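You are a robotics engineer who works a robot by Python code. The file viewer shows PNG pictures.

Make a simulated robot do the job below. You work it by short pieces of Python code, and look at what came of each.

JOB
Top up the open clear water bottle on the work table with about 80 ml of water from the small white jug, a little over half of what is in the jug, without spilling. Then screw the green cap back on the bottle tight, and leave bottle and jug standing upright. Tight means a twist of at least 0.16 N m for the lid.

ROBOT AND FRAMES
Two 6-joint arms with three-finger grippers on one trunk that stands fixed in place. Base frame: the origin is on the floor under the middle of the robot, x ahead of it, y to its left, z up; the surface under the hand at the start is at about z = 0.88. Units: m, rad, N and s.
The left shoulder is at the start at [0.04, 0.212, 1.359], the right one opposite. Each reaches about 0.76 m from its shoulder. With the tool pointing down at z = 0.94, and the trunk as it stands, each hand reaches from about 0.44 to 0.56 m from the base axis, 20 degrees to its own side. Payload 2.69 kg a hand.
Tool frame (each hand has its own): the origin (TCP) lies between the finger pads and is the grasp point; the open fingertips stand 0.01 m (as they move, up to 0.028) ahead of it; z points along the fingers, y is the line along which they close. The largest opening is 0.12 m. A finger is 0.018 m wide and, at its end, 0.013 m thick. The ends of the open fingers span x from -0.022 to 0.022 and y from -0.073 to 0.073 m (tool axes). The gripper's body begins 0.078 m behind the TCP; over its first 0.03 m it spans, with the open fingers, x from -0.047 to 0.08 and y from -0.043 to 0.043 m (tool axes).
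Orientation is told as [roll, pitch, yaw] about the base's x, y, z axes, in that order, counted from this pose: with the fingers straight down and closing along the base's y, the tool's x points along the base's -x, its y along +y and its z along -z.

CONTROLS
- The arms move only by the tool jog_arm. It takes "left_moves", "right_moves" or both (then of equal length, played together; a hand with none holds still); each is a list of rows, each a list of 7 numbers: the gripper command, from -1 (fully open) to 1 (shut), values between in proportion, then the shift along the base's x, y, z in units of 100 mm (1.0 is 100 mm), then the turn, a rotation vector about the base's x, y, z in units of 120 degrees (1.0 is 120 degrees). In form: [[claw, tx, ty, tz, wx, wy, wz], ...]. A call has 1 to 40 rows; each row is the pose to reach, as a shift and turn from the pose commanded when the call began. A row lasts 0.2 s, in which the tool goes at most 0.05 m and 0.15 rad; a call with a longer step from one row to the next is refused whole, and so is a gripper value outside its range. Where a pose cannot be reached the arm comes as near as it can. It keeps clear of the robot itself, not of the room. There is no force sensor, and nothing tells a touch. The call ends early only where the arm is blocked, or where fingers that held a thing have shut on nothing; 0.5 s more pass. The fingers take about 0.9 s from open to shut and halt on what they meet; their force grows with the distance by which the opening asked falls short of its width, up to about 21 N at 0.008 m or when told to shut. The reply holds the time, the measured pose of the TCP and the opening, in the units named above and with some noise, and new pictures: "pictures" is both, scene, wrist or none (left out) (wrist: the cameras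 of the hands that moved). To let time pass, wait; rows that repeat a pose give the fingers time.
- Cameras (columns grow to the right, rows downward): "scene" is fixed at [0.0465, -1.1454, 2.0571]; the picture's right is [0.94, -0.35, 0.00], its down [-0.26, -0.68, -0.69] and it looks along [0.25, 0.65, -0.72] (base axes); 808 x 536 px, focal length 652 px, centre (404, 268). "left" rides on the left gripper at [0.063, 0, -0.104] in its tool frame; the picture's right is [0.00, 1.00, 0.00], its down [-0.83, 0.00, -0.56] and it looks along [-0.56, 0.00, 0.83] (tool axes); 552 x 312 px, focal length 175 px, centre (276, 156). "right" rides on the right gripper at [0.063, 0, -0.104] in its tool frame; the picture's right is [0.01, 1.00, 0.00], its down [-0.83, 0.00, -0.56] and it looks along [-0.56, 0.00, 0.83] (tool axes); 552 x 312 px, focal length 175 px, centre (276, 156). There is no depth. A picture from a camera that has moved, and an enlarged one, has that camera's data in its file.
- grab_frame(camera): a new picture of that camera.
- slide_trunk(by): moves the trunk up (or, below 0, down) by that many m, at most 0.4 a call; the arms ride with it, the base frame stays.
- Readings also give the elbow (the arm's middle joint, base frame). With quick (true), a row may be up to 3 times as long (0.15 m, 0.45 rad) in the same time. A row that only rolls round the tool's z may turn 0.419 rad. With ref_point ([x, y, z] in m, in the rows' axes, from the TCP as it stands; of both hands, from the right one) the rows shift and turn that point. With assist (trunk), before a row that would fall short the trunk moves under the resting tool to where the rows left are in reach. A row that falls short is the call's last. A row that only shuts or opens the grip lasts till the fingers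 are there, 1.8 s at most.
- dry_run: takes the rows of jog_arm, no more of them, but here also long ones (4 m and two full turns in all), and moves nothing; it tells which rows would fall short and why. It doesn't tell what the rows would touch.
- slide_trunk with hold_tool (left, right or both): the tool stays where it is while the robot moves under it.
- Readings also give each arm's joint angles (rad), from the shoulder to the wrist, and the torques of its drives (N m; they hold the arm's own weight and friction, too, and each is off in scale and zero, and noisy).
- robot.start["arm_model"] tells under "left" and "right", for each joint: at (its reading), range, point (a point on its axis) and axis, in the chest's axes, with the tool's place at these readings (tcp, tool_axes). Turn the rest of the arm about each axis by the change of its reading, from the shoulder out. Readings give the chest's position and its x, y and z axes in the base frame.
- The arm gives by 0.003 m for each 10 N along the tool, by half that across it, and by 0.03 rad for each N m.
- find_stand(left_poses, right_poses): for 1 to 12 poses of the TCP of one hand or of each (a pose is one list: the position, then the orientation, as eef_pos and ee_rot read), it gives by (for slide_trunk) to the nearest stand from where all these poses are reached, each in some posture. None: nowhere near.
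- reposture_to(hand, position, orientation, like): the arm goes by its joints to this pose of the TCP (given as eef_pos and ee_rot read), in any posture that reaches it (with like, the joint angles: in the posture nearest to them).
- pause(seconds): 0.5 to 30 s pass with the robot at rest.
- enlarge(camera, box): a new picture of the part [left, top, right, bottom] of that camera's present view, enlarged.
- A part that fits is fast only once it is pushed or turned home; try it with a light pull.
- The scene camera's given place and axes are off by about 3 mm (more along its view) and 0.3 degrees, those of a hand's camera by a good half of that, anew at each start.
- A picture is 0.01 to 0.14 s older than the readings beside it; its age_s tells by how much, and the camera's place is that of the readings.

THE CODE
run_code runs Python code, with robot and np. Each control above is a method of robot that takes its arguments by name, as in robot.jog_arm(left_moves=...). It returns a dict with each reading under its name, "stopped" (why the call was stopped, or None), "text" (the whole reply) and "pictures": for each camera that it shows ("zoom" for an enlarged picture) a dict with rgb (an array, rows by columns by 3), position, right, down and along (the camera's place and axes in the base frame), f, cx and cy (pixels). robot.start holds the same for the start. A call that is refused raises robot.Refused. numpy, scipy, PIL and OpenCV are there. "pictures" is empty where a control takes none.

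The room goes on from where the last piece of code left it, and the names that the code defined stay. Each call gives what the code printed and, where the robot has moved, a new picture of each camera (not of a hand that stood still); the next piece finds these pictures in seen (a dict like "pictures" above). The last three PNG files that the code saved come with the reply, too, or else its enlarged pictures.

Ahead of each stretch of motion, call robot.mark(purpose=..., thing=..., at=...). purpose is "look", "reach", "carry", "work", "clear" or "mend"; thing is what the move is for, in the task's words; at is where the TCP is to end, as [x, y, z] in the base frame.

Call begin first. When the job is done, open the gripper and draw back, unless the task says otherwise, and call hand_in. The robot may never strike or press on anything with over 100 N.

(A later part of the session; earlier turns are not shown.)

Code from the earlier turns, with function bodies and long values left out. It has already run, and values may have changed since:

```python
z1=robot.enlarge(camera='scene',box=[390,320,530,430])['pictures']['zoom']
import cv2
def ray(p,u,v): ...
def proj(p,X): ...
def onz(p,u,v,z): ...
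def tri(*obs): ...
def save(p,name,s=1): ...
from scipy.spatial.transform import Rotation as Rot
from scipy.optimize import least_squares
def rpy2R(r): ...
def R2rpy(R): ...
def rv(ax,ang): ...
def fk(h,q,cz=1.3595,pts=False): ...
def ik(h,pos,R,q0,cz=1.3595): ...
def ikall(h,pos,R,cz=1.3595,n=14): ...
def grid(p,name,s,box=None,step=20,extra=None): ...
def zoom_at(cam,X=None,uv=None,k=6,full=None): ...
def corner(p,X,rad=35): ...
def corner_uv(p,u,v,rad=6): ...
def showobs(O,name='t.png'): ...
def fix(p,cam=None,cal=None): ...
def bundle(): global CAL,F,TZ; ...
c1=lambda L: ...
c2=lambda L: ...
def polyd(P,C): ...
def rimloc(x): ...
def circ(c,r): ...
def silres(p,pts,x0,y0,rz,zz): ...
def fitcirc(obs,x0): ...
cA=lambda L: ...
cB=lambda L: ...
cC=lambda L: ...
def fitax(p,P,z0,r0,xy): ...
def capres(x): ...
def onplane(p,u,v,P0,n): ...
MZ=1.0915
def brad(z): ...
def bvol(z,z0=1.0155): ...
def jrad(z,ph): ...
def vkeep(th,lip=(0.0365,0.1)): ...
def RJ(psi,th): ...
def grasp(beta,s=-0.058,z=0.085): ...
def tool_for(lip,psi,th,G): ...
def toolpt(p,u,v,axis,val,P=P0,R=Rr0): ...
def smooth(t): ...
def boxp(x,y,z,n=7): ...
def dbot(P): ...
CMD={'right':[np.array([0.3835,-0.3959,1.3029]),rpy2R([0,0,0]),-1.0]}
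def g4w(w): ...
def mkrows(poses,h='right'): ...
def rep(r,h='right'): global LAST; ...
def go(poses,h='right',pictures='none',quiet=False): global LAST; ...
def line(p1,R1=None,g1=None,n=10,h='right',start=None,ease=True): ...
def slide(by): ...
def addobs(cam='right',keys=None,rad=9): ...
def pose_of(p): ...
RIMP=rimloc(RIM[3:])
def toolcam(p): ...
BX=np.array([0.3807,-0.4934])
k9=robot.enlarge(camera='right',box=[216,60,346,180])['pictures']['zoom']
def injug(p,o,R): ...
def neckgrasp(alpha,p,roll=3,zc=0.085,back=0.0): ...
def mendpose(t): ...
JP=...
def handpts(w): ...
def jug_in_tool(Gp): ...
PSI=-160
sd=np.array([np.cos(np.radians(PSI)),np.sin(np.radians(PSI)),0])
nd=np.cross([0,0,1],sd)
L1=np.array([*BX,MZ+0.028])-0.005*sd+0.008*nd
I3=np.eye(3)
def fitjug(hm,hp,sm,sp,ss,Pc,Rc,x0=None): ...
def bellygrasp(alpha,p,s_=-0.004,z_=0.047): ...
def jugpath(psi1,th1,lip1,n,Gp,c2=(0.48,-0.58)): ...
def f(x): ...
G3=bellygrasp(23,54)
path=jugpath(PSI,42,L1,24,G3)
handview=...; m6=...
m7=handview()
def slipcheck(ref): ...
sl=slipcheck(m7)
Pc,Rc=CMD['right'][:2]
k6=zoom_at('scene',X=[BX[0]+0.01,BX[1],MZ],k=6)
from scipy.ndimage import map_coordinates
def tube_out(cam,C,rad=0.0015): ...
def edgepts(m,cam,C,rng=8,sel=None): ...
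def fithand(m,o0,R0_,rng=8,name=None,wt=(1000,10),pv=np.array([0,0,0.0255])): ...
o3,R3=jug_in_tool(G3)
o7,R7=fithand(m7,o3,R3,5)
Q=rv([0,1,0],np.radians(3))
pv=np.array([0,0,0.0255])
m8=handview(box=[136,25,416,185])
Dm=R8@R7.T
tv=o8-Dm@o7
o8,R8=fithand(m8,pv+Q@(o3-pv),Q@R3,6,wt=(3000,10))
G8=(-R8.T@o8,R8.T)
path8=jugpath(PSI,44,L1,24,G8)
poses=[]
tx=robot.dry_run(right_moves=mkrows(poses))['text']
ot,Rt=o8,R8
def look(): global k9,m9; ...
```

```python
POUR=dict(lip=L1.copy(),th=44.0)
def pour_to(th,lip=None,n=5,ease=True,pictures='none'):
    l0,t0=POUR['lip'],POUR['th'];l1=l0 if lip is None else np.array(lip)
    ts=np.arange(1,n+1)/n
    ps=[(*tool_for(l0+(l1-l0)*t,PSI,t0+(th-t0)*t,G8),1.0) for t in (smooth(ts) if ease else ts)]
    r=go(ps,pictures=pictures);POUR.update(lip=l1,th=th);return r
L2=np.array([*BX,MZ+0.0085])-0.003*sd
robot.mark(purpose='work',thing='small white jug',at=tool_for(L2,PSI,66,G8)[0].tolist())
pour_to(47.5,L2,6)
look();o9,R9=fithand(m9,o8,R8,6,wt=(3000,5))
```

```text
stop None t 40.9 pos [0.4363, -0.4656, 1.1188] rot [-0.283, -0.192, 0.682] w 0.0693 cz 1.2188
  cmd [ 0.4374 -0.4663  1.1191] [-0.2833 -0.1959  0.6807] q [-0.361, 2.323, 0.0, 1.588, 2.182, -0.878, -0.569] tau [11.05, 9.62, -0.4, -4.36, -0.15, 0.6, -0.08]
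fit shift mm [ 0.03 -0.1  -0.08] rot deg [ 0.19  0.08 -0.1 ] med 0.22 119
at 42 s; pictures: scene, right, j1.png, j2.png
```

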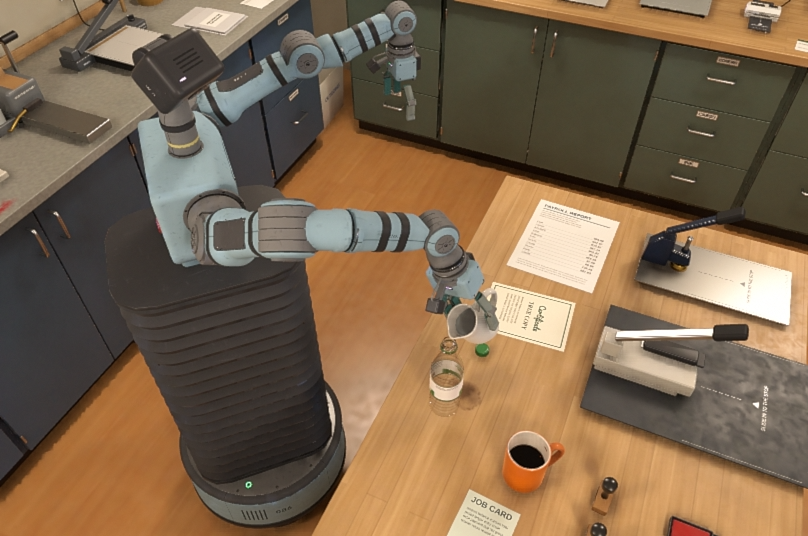

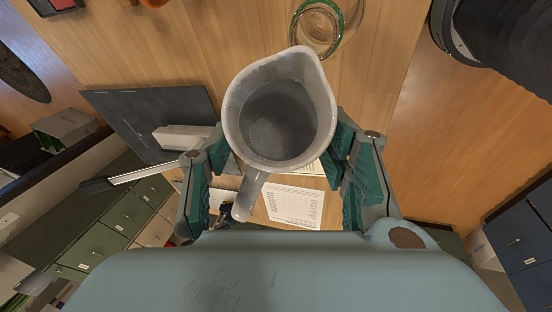

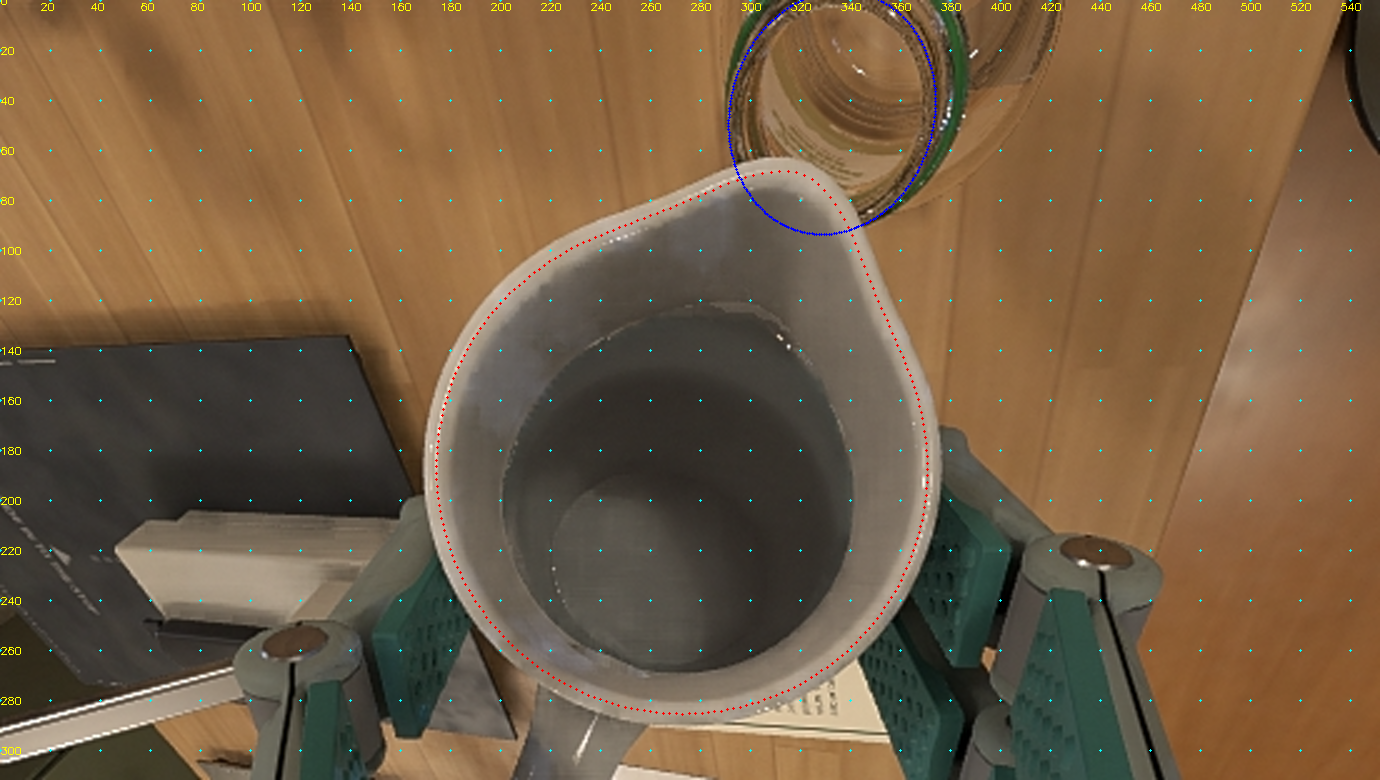

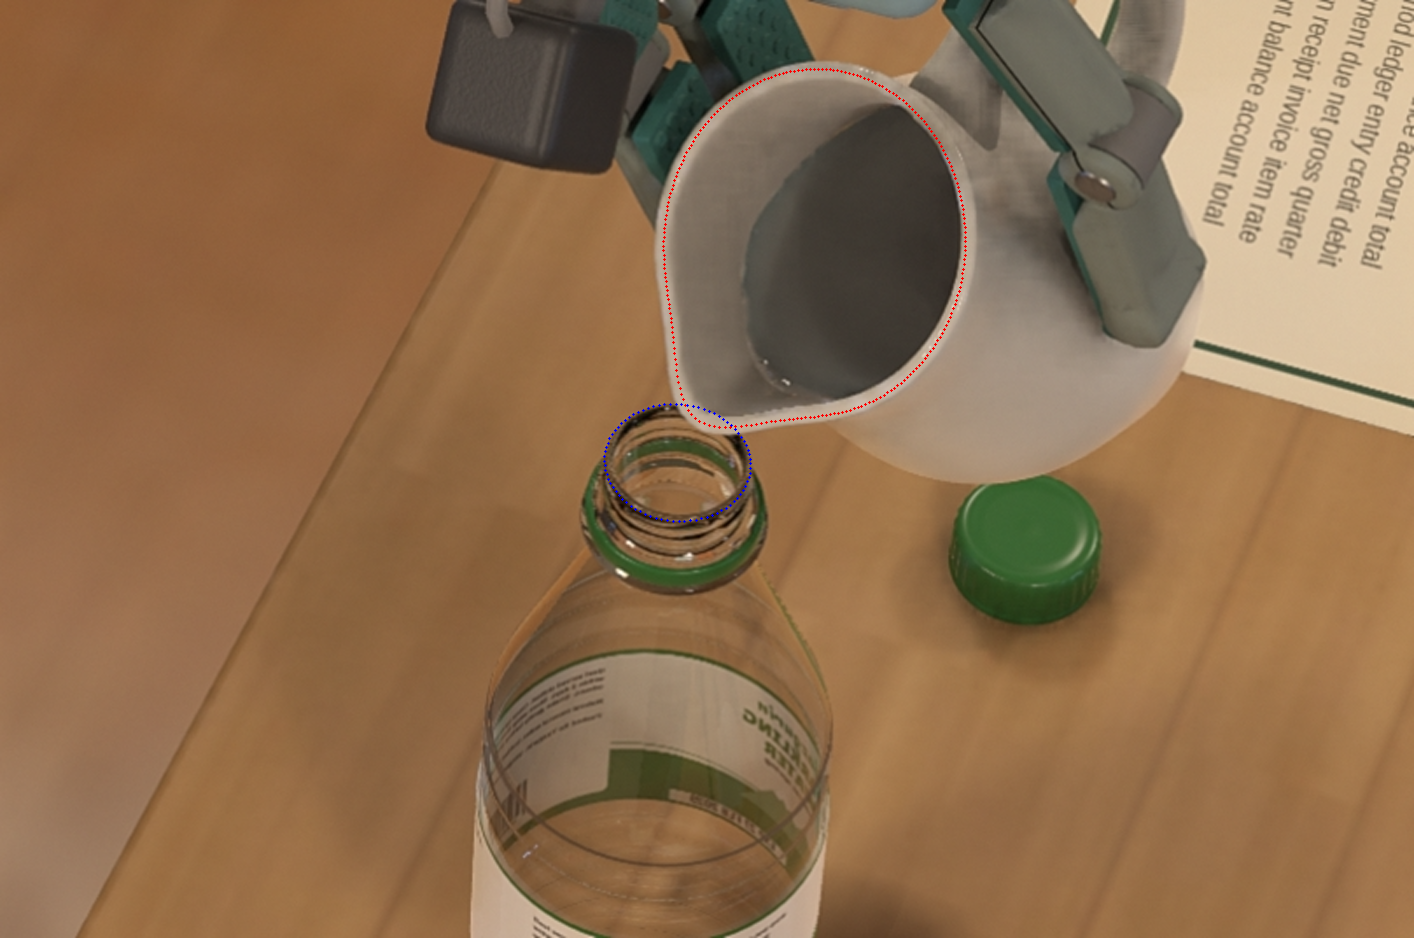

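```python
def worldcam(m,Pc,Rc):
    q=toolcam(m);q.update(position=Pc+Rc@q['position'],right=Rc@q['right'],down=Rc@q['down'],along=Rc@q['along']);return q
Pc,Rc=CMD['right'][:2];Wc=worldcam(m9,Pc,Rc);ow,Rw=Pc+Rc@o8,Rc@R8
for p,uv in ((Wc,(775/2.5,325/2.5)),(fix(k9),(765/1.75,378/1.75))):
    X=onplane(p,*uv,ow,Rw[:,1]);print(X,Rw.T@(X-ow))
X,e=tri((Wc,775/2.5,325/2.5),(fix(k9),765/1.75,378/1.75));print(X,e,Rw.T@(X-ow),L2)
o_,d_=ray(Wc,775/2.5,325/2.5)
for t in np.arange(0.095,0.125,0.005):
    X=o_+d_*t;Xj=Rw.T@(X-ow);print(Xj,round(X[2]-L2[2],4),proj(fix(k9),X)*1.75)
print([(t,round(vkeep(t))) for t in (47.5,50,52,54,56)])
```

```text
[ 0.4539 -0.4668  0.9738] [ 0.0815 -0.     -0.0409]
[ 0.4002 -0.4863  1.0978] [ 0.0286 -0.      0.0849]
[ 0.4032 -0.4818  1.0916] [0.0006 0.0006] [ 0.0303 -0.0032  0.0776] [ 0.3835 -0.4924  1.1   ]
[ 0.017  -0.0038  0.1065] 0.0209 [724.0432 306.7081]
[ 0.019  -0.0037  0.1019] 0.0164 [731.5795 317.5118]
[ 0.021  -0.0035  0.0973] 0.0118 [739.0633 328.2402]
[ 0.023  -0.0034  0.0927] 0.0072 [746.4951 338.894 ]
[ 0.025  -0.0033  0.0882] 0.0027 [753.8754 349.4741]
[ 0.027  -0.0032  0.0836] -0.0019 [761.2048 359.9811]
[(47.5, 162), (50, 150), (52, 140), (54, 130), (56, 119)]
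at 42 s; pictures: none, as the robot has not moved
```

```python
L3=np.array([*BX,MZ+0.0075])-0.0022*sd-0.0007*nd
def look2():
    global m9,k9,k10
    k9=robot.enlarge(camera='scene',box=[385,312,519,401])['pictures']['zoom'];k9['cam']='scene'
    m9=robot.enlarge(camera='right',box=[126,0,436,175])['pictures']['zoom'];m9['cam']='right'
    grid(fix(k9),'j2.png',3,[230,0,590,440],0)
    grid(toolcam(m9),'j1.png',3.5,[150,0,450,312],0,[((RIMP@Rt.T+ot)[::3],(255,0,0))])
pour_to(53,L3,7)
look2()
```

```text
stop None t 43.8 pos [0.4342, -0.4671, 1.1238] rot [-0.312, -0.287, 0.688] w 0.0693 cz 1.2188
  cmd [ 0.4344 -0.4666  1.1237] [-0.3159 -0.2865  0.6885] q [-0.25, 2.213, 0.0, 1.662, 2.065, -0.86, -0.503] tau [10.37, 9.93, -0.4, -3.96, -0.11, 0.81, -0.12]
at 44 s; pictures: scene, right, j2.png, j1.png
```

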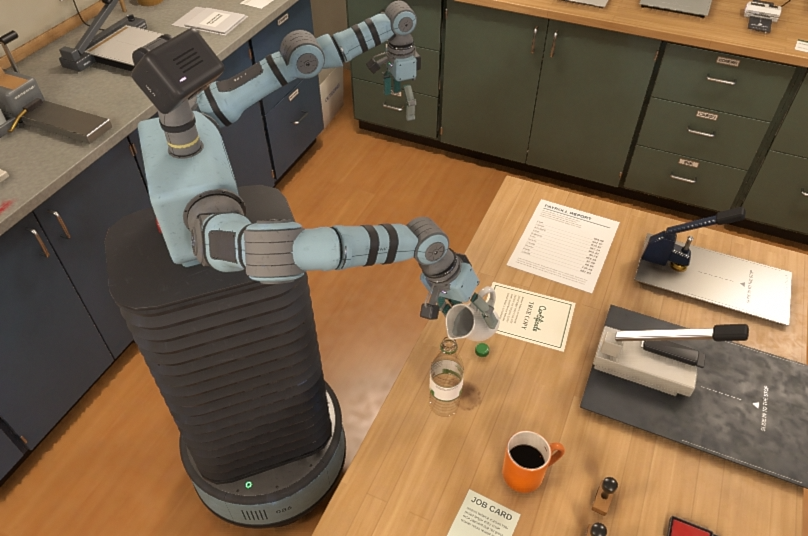

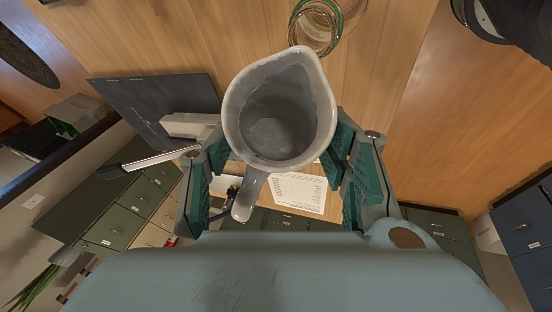

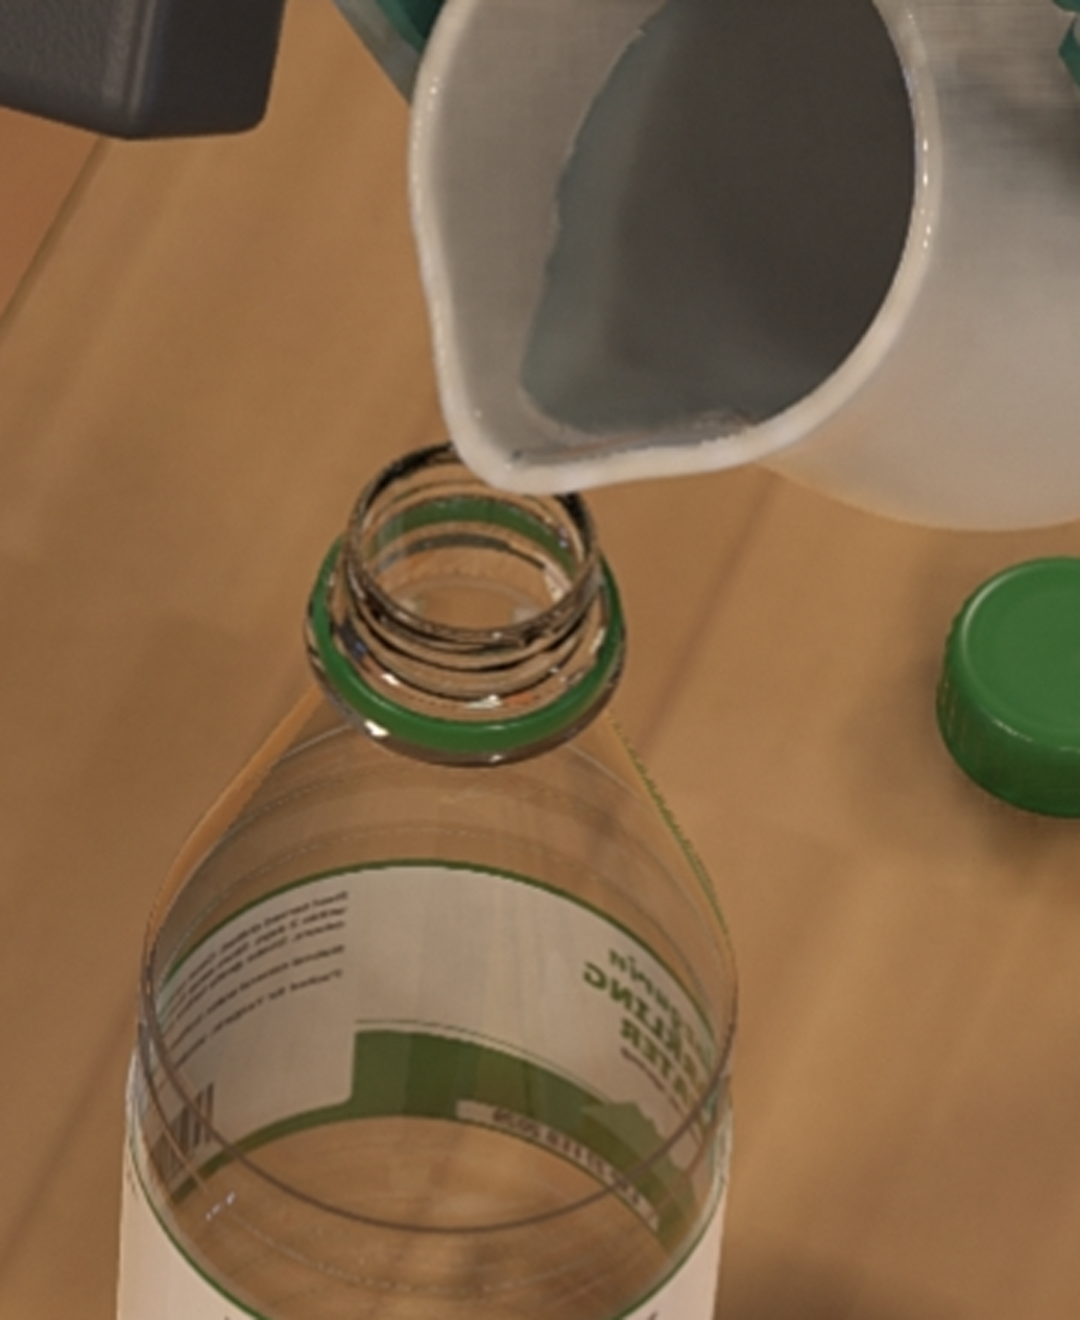

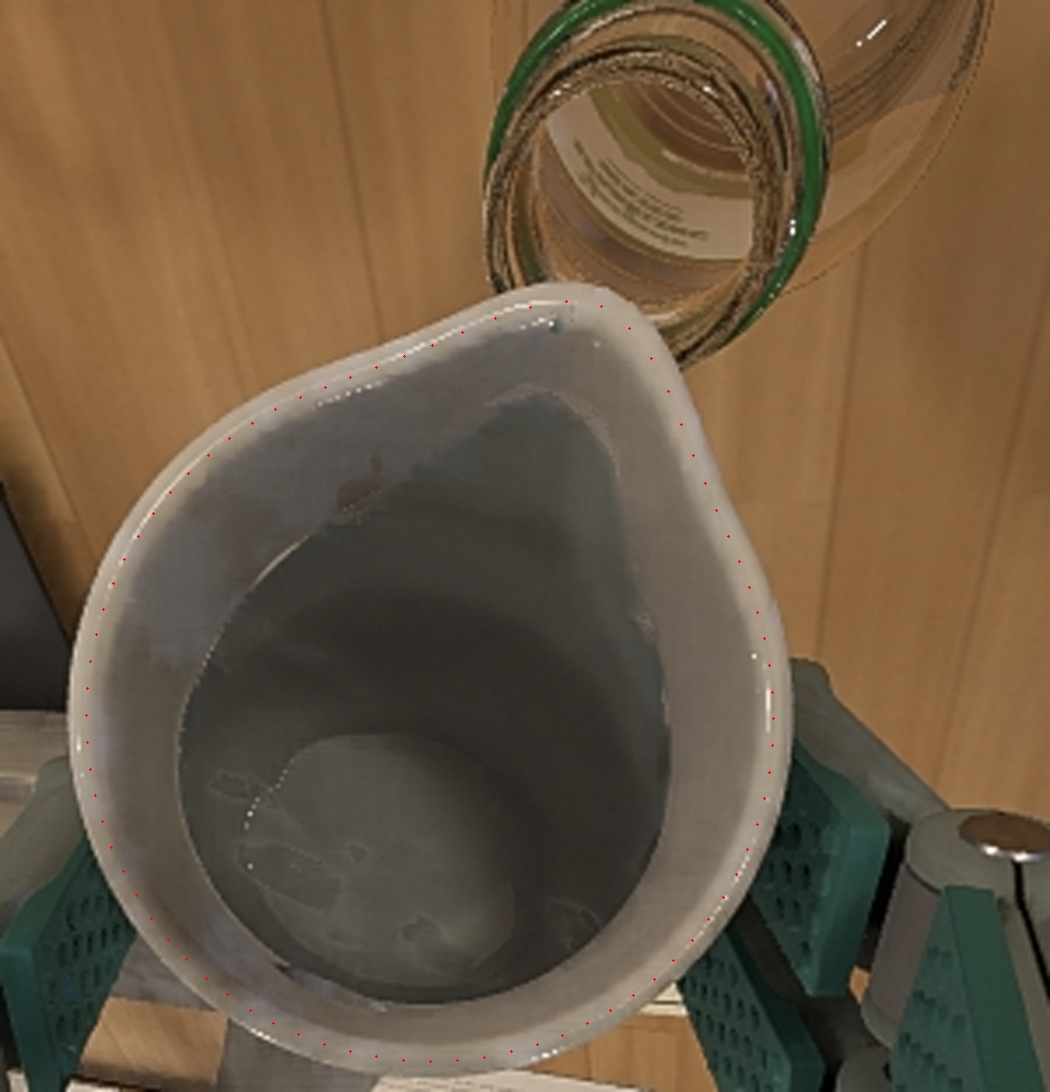

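```python
pour_to(56,L3-[0,0,0.0005],5,ease=False)
look2()
```

```text
stop None t 45.7 pos [0.4334, -0.468, 1.1263] rot [-0.333, -0.335, 0.694] w 0.0693 cz 1.2188
  cmd [ 0.4331 -0.4671  1.1262] [-0.3343 -0.3359  0.6941] q [-0.192, 2.152, 0.0, 1.696, 1.995, -0.857, -0.466] tau [9.79, 10.51, -0.46, -3.59, -0.17, 0.93, -0.08]
at 47 s; pictures: scene, j2.png, j1.png
```

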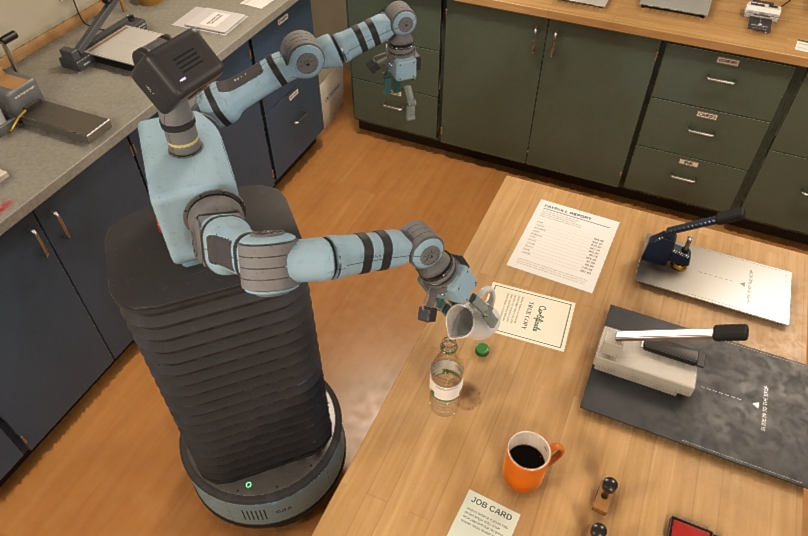

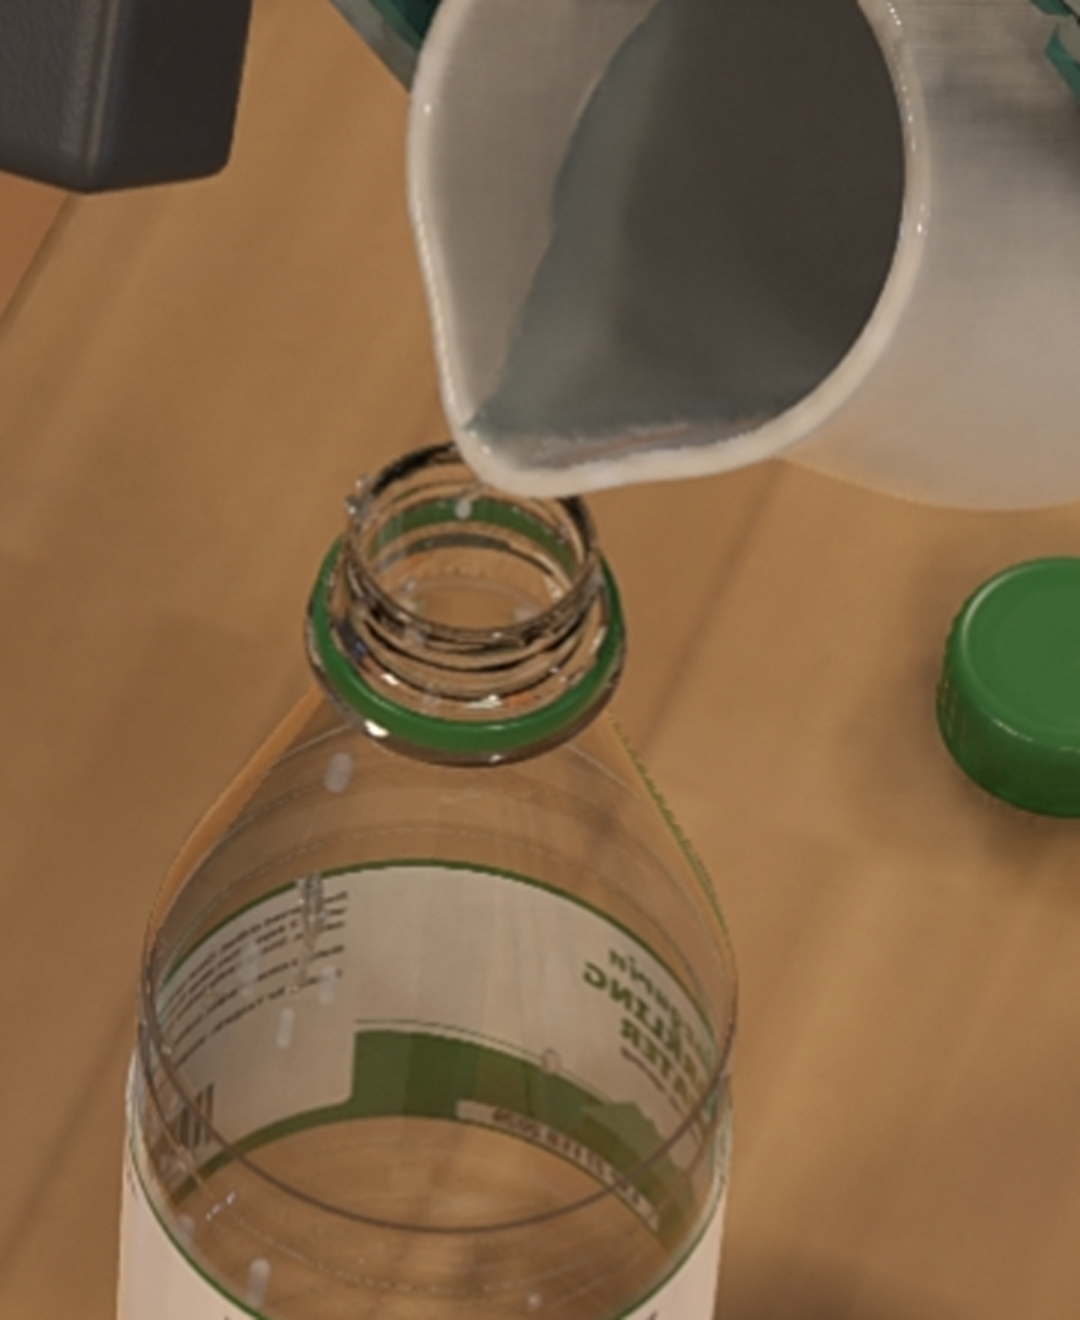

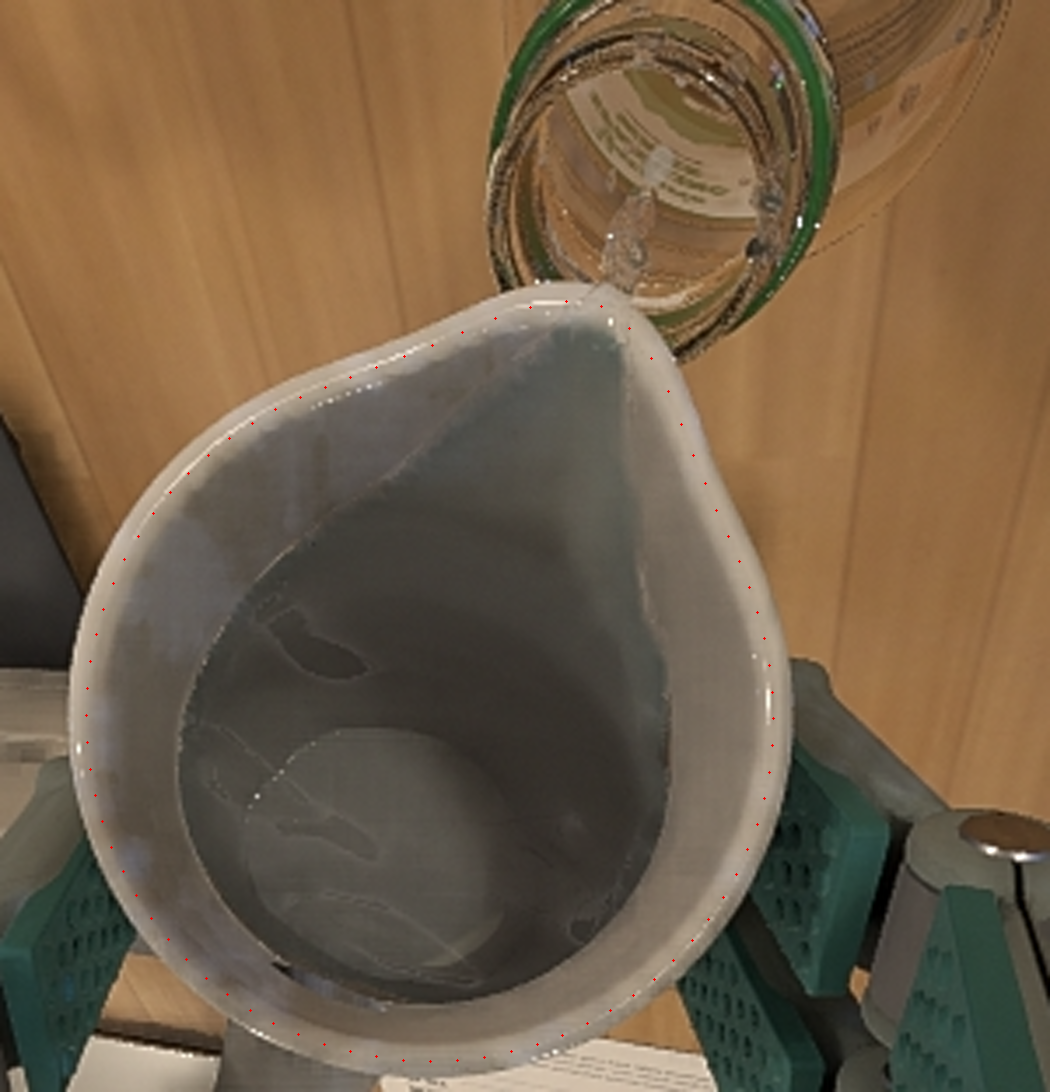

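```python
Mo=np.array([*BX,MZ])
K9=fix(k9)
for uv in ((478,480),(463,507),(410,585),(338,772),(312,895),(285,1027),(260,1275),(355,500)):
    X=onplane(K9,uv[0]/3+230,uv[1]/3,Mo,nd)-Mo;print(uv,round(X@sd,4),round(X[2],4))
Pc,Rc=CMD['right'][:2];Wc=worldcam(m9,Pc,Rc)
for a_,b_ in (((463,507),(658,165)),((352,505),(768,200)),((360,488),(758,247))):
    X,e=tri((K9,a_[0]/3+230,a_[1]/3),(Wc,b_[0]/3.5+150,b_[1]/3.5));X-=Mo;print(round(X@sd,4),round(X@nd,4),round(X[2],4),e)
look2()
kk=robot.enlarge(camera='scene',box=[380,345,514,434])['pictures']['zoom'];save(kk,'j3.png',1.6)
```

```text
(478, 480) -0.0003 0.0097
(463, 507) 0.0016 0.0068
(410, 585) 0.0086 -0.0001
(338, 772) 0.0173 -0.0243
(312, 895) 0.02 -0.0434
(285, 1027) 0.0228 -0.0645
(260, 1275) 0.0243 -0.1093
(355, 500) 0.0174 0.0217
0.0053 0.0 0.0079 [0.003 0.003]
0.007 -0.0102 0.0018 [0.0001 0.0001]
0.0042 -0.0112 0.0016 [0.0006 0.0006]
at 51 s; pictures: j2.png, j1.png, j3.png
```

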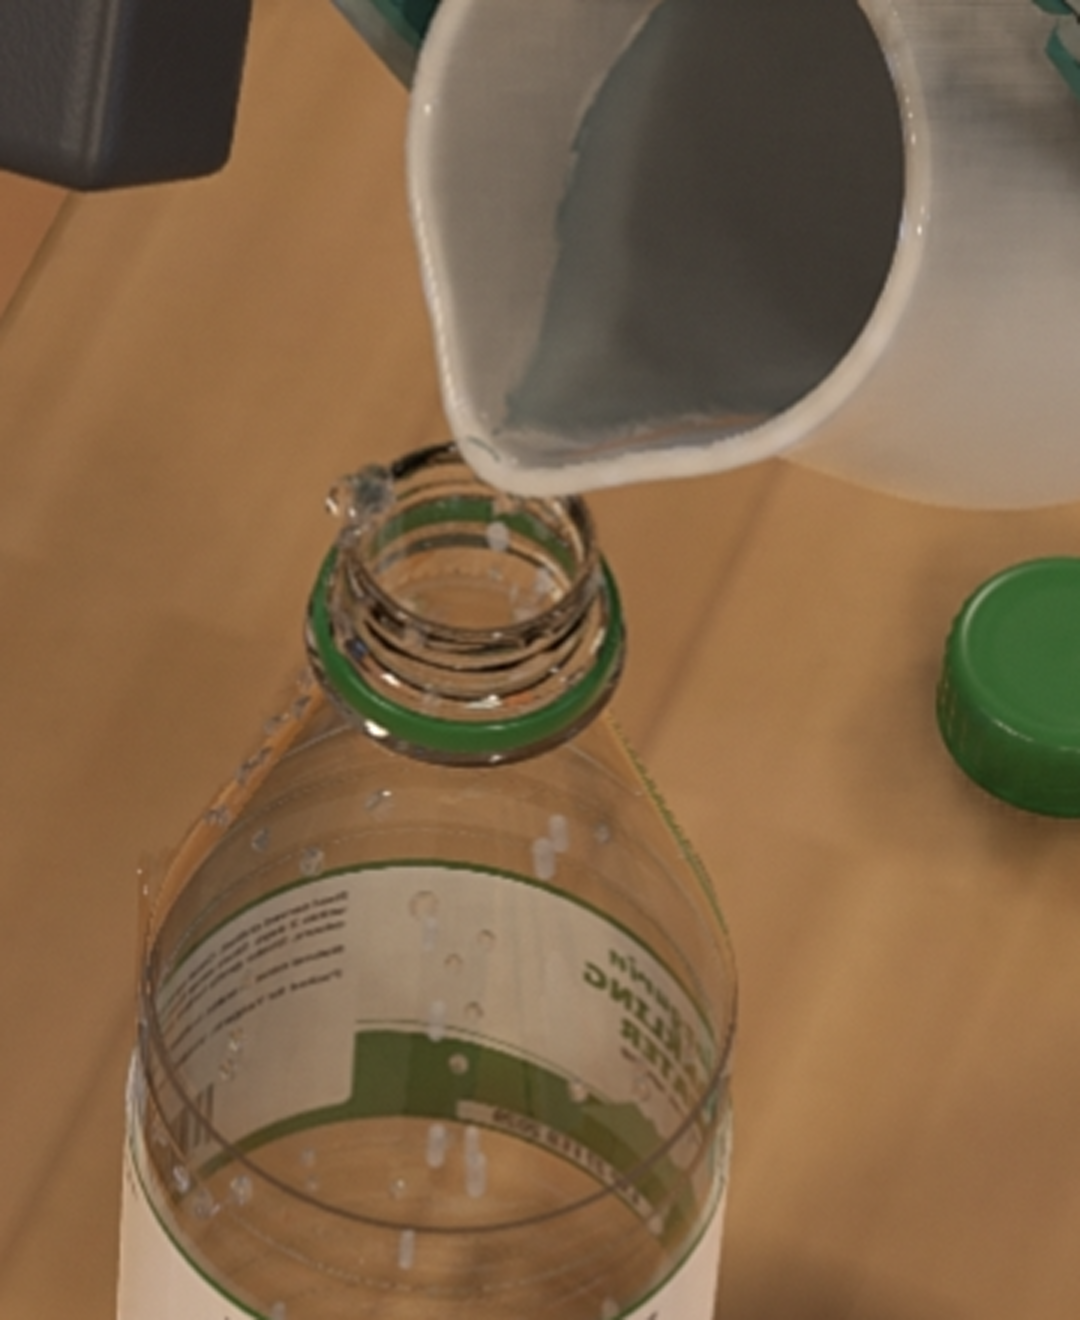

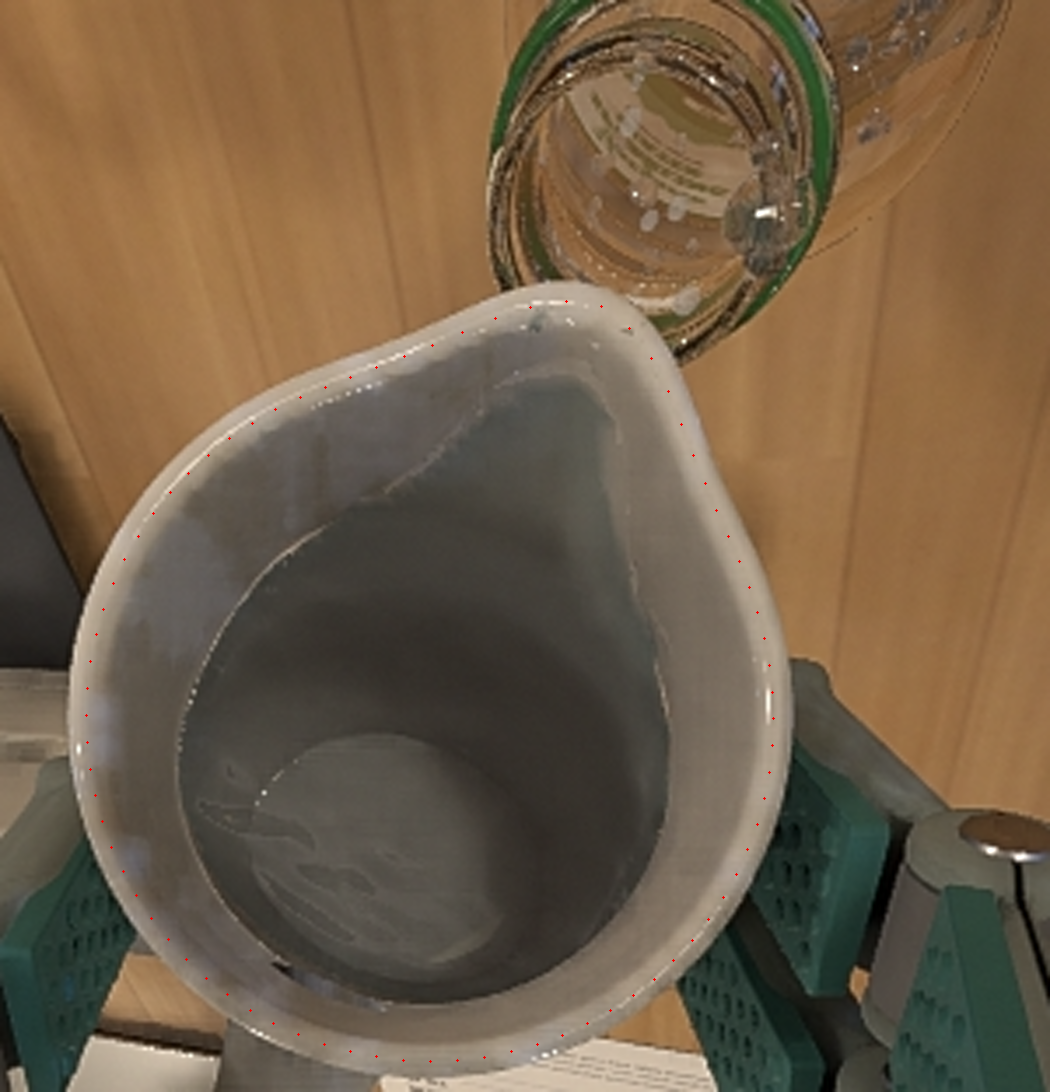

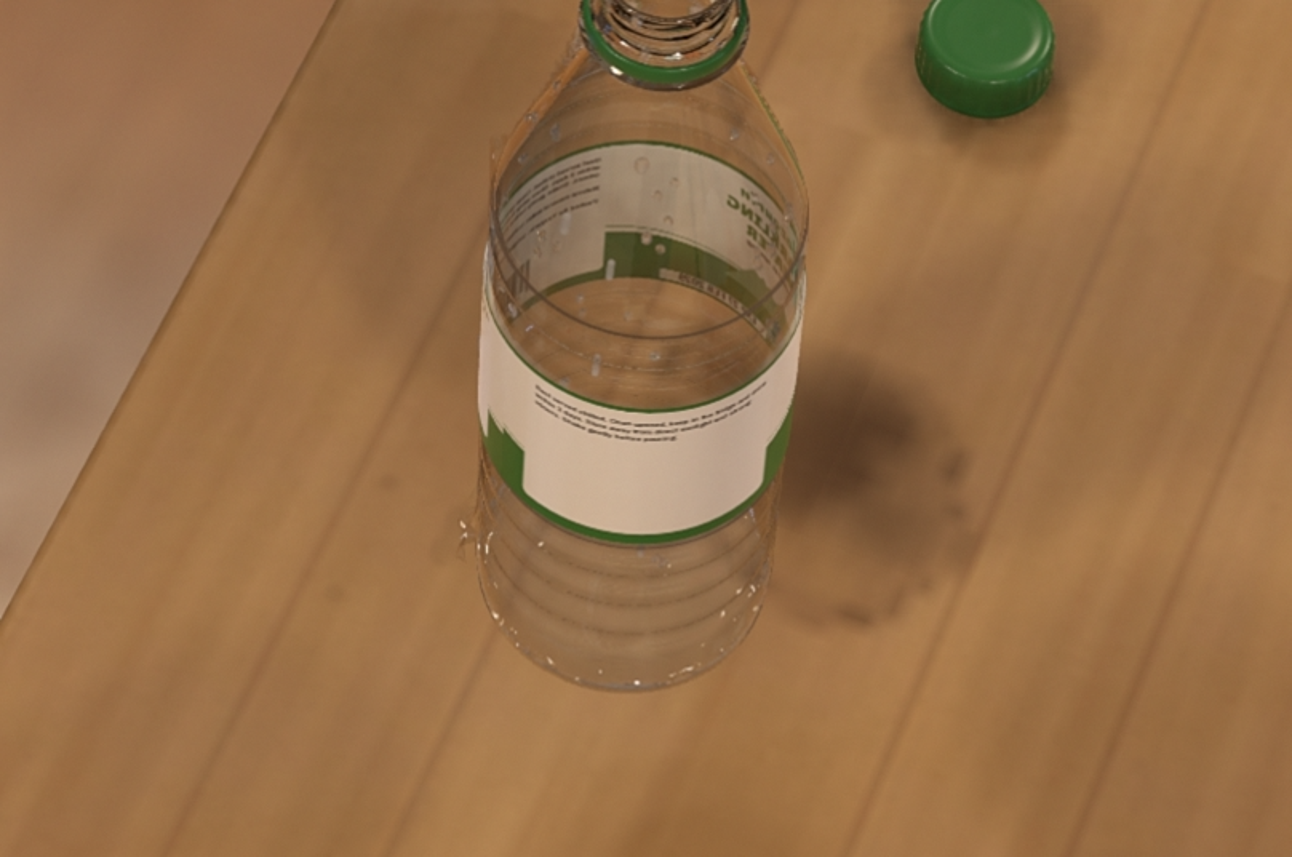

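```python
kk=robot.enlarge(camera='scene',box=[380,345,514,434])['pictures']['zoom'];kk['cam']='scene'
KK=fix(kk)
def warp_to(src,dst):
    s_=dst['f']/src['f'];Mx=np.array([[s_,0,dst['cx']-0.5-s_*(src['cx']-0.5)],[0,s_,dst['cy']-0.5-s_*(src['cy']-0.5)]])
    return cv2.warpAffine(np.array(src['rgb']).astype(np.uint8),Mx,(808,536),flags=cv2.INTER_CUBIC)
old=warp_to(z1,kk)
save(np.hstack([old[230:500,170:540],np.array(kk['rgb'])[230:500,170:540]]),'j3.png',2.2)
mm=robot.enlarge(camera='right',box=[270,0,390,68])['pictures']['zoom'];mm['cam']='right';grid(mm,'j1.png',2.5,None,0)
k9=robot.enlarge(camera='scene',box=[415,320,485,366])['pictures']['zoom'];k9['cam']='scene';grid(k9,'j2.png',1.6,None,0)
```

```text
at 55 s; pictures: j3.png, j1.png, j2.png
```

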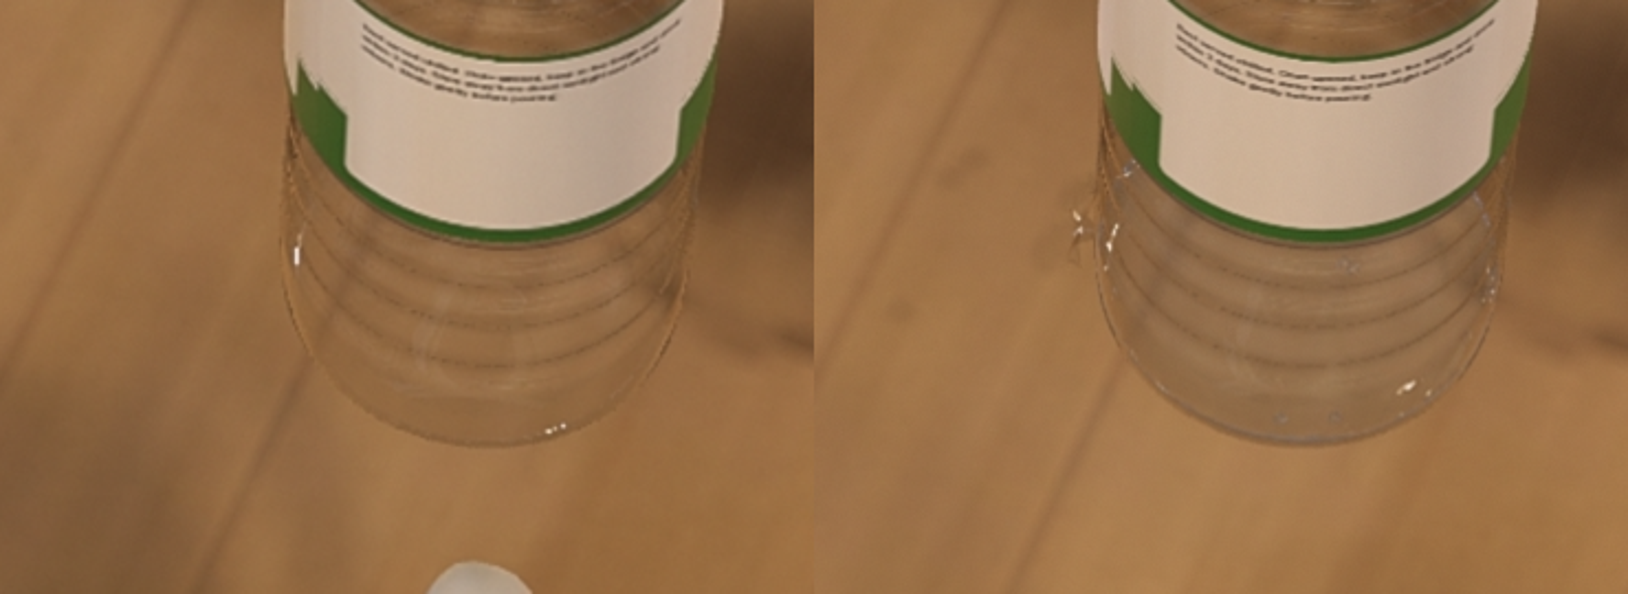

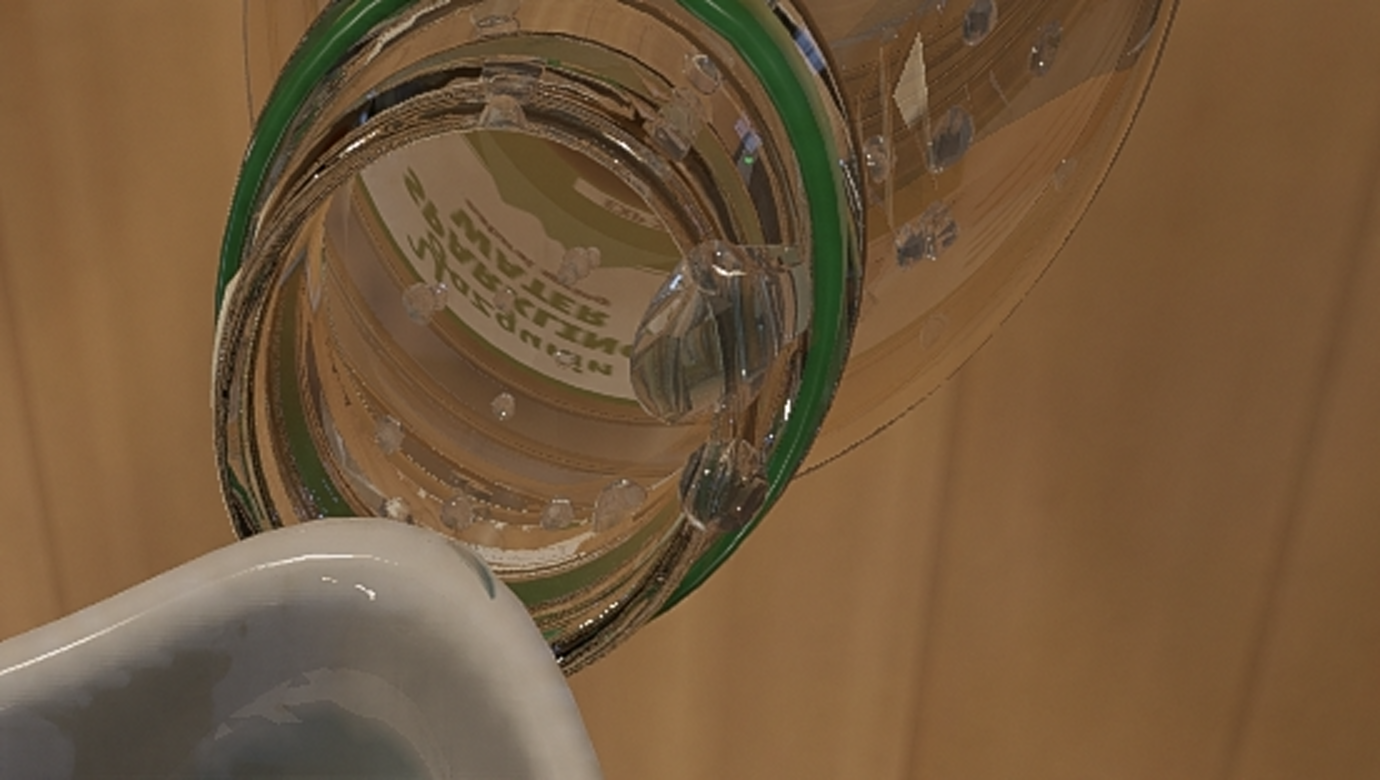

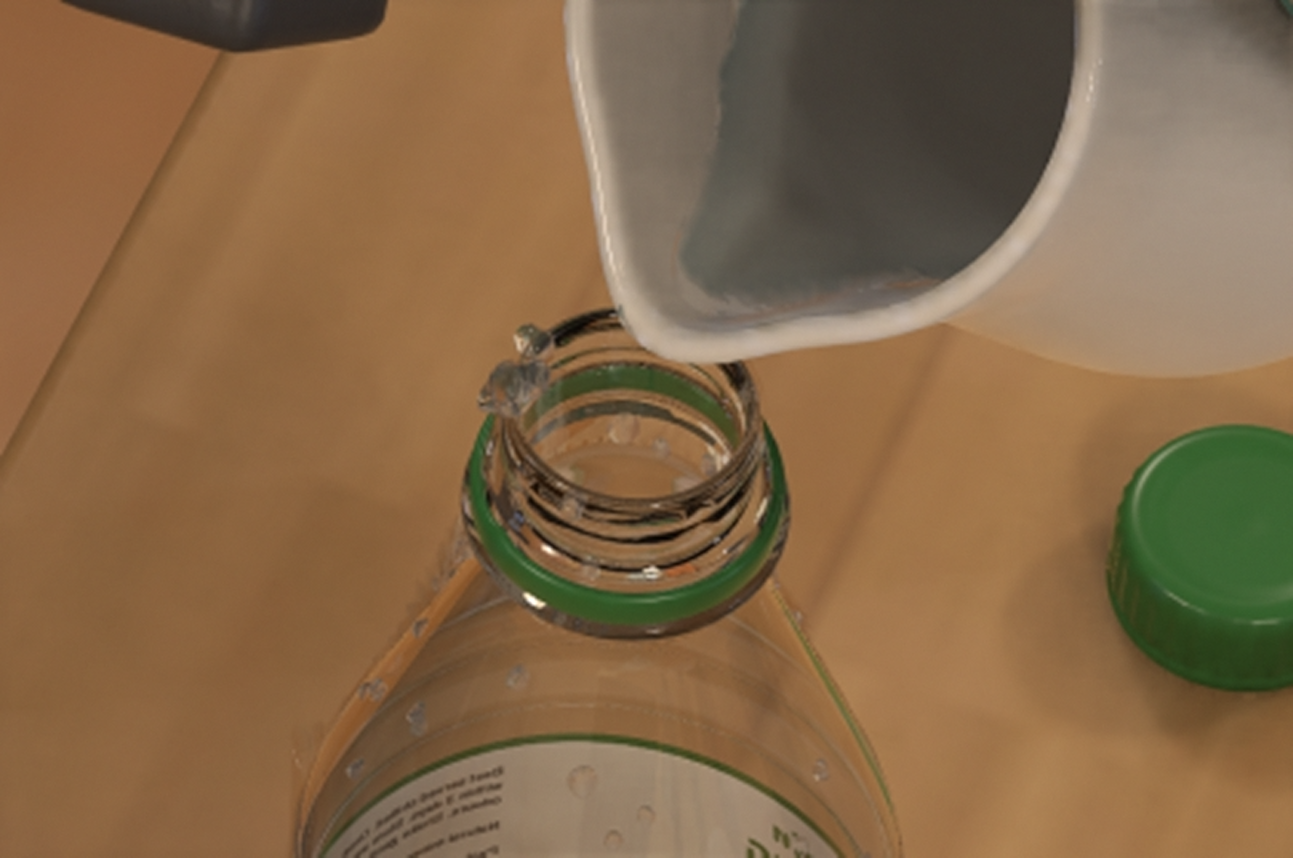

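```python
Pc,Rc=CMD['right'][:2];Wc=worldcam(mm,Pc,Rc)
mp=np.array([(218,430),(228,330),(268,230),(335,150),(420,103),(510,88),(600,108),(680,165),(745,400),(700,535),(640,612),(575,665),(245,535)])/2.5
s=least_squares(lambda x:polyd(mp,proj(Wc,circ(x,0.0125))),Mo,x_scale=0.001);d=s.x-Mo;print('mouth seen',d@sd,d@nd,d[2],np.std(s.fun))
s=least_squares(lambda x:polyd(mp,proj(Wc,circ([*x,MZ],0.0125))),Mo[:2],x_scale=0.001);d=np.r_[s.x,MZ]-Mo;print('mouth seen',d@sd,d@nd,np.std(s.fun))
for uv in ((700,335),(722,487),(505,100),(680,130)):
    d=onz(Wc,uv[0]/2.5,uv[1]/2.5,MZ+0.001)-np.r_[s.x,MZ];print(uv,round(d@sd,4),round(d@nd,4))
grid(fix(k9),'j2.png',1.6,None,0,[((RIMP@Rt.T+ot)@Rc.T+Pc,(255,0,0)),(circ(Mo,0.0127)[::3],(0,0,255))])
```

```text
mouth seen 0.00016353992010671712 4.746124752681151e-05 -0.0011604745804212335 1.3425161128866132
mouth seen 0.0005002430632513844 -3.5015903049233485e-05 1.4226390478353765
(700, 335) 0.0069 -0.0083
(722, 487) 0.0019 -0.0121
(505, 100) 0.0118 0.0032
(680, 130) 0.0131 -0.0042
at 55 s; pictures: j2.png
```

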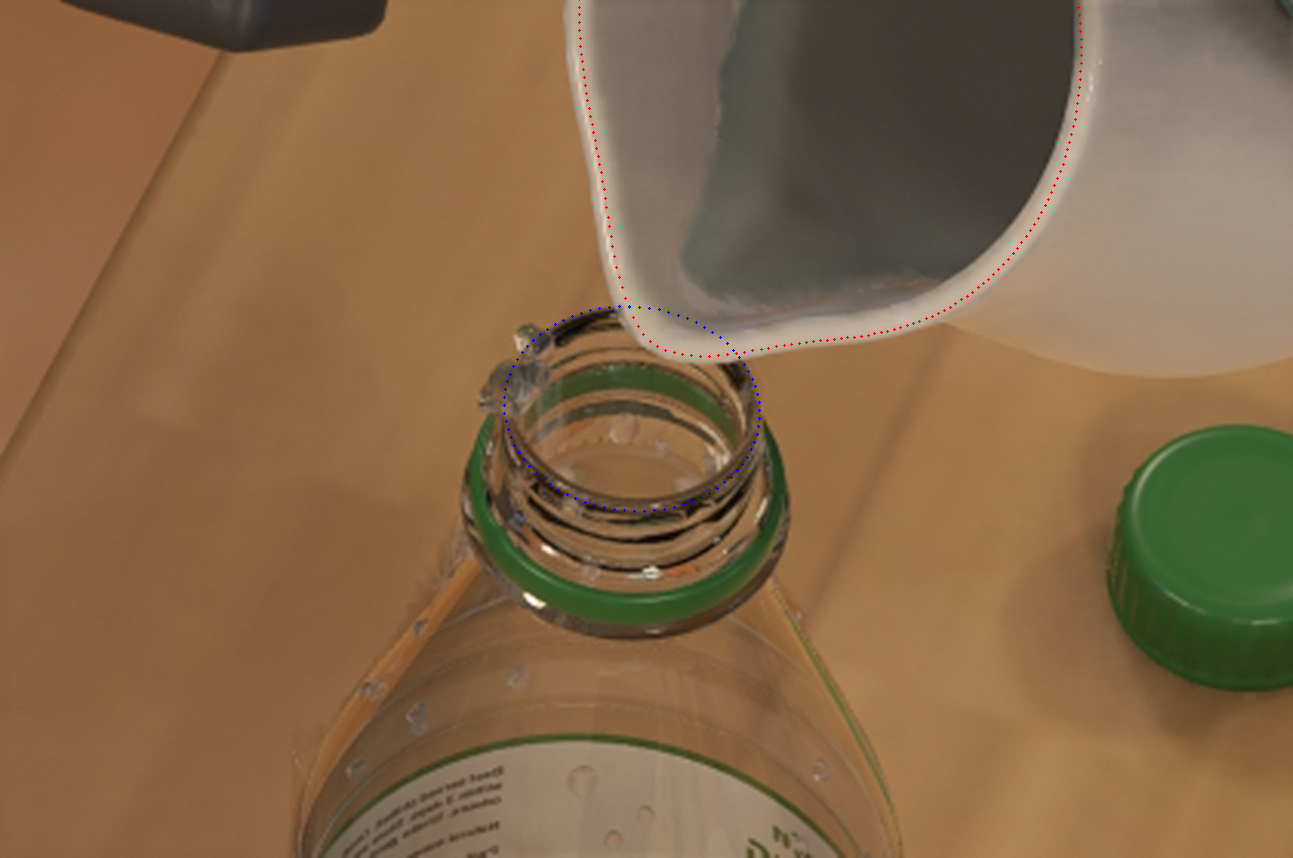

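```python
def pour_seq(keys):
    l0,t0=POUR['lip'],POUR['th'];ps=[]
    for th,l1,n in keys:
        ps+=[(*tool_for(l0+(l1-l0)*t,PSI,t0+(th-t0)*t,G8),1.0) for t in np.arange(1,n+1)/n];l0,t0=l1,th
    r=go(ps);POUR.update(lip=l0,th=t0);return r
def look3(n=3):
    global kk,mm,k9
    H_=[];Sx=[]
    for i in range(n):
        mm=robot.enlarge(camera='right',box=[256,0,388,75])['pictures']['zoom'];mm['cam']='right';H_.append(np.array(mm['rgb'])[:,90:390])
        if i<2:
            k9=robot.enlarge(camera='scene',box=[385,328,523,420])['pictures']['zoom'];k9['cam']='scene';Sx.append(np.array(k9['rgb'])[:,170:510])
    save(np.hstack(H_),'j1.png',1.8);save(np.hstack(Sx),'j2.png',2.2)
L4=Mo+[0,0,0.004]-0.0045*sd+0.0018*nd
pour_seq([(56.1,L4,3),(58.6,L4-[0,0,0.0003],13)])
look3()
```

```text
stop None t 58.4 pos [0.4355, -0.4697, 1.1261] rot [-0.35, -0.373, 0.7] w 0.0693 cz 1.2188
  cmd [ 0.4349 -0.4691  1.1254] [-0.3508 -0.3785  0.6999] q [-0.162, 2.101, 0.0, 1.712, 1.941, -0.846, -0.445] tau [9.49, 11.03, -0.5, -3.11, -0.27, 1.07, -0.04]
at 60 s; pictures: scene, j1.png, j2.png
```

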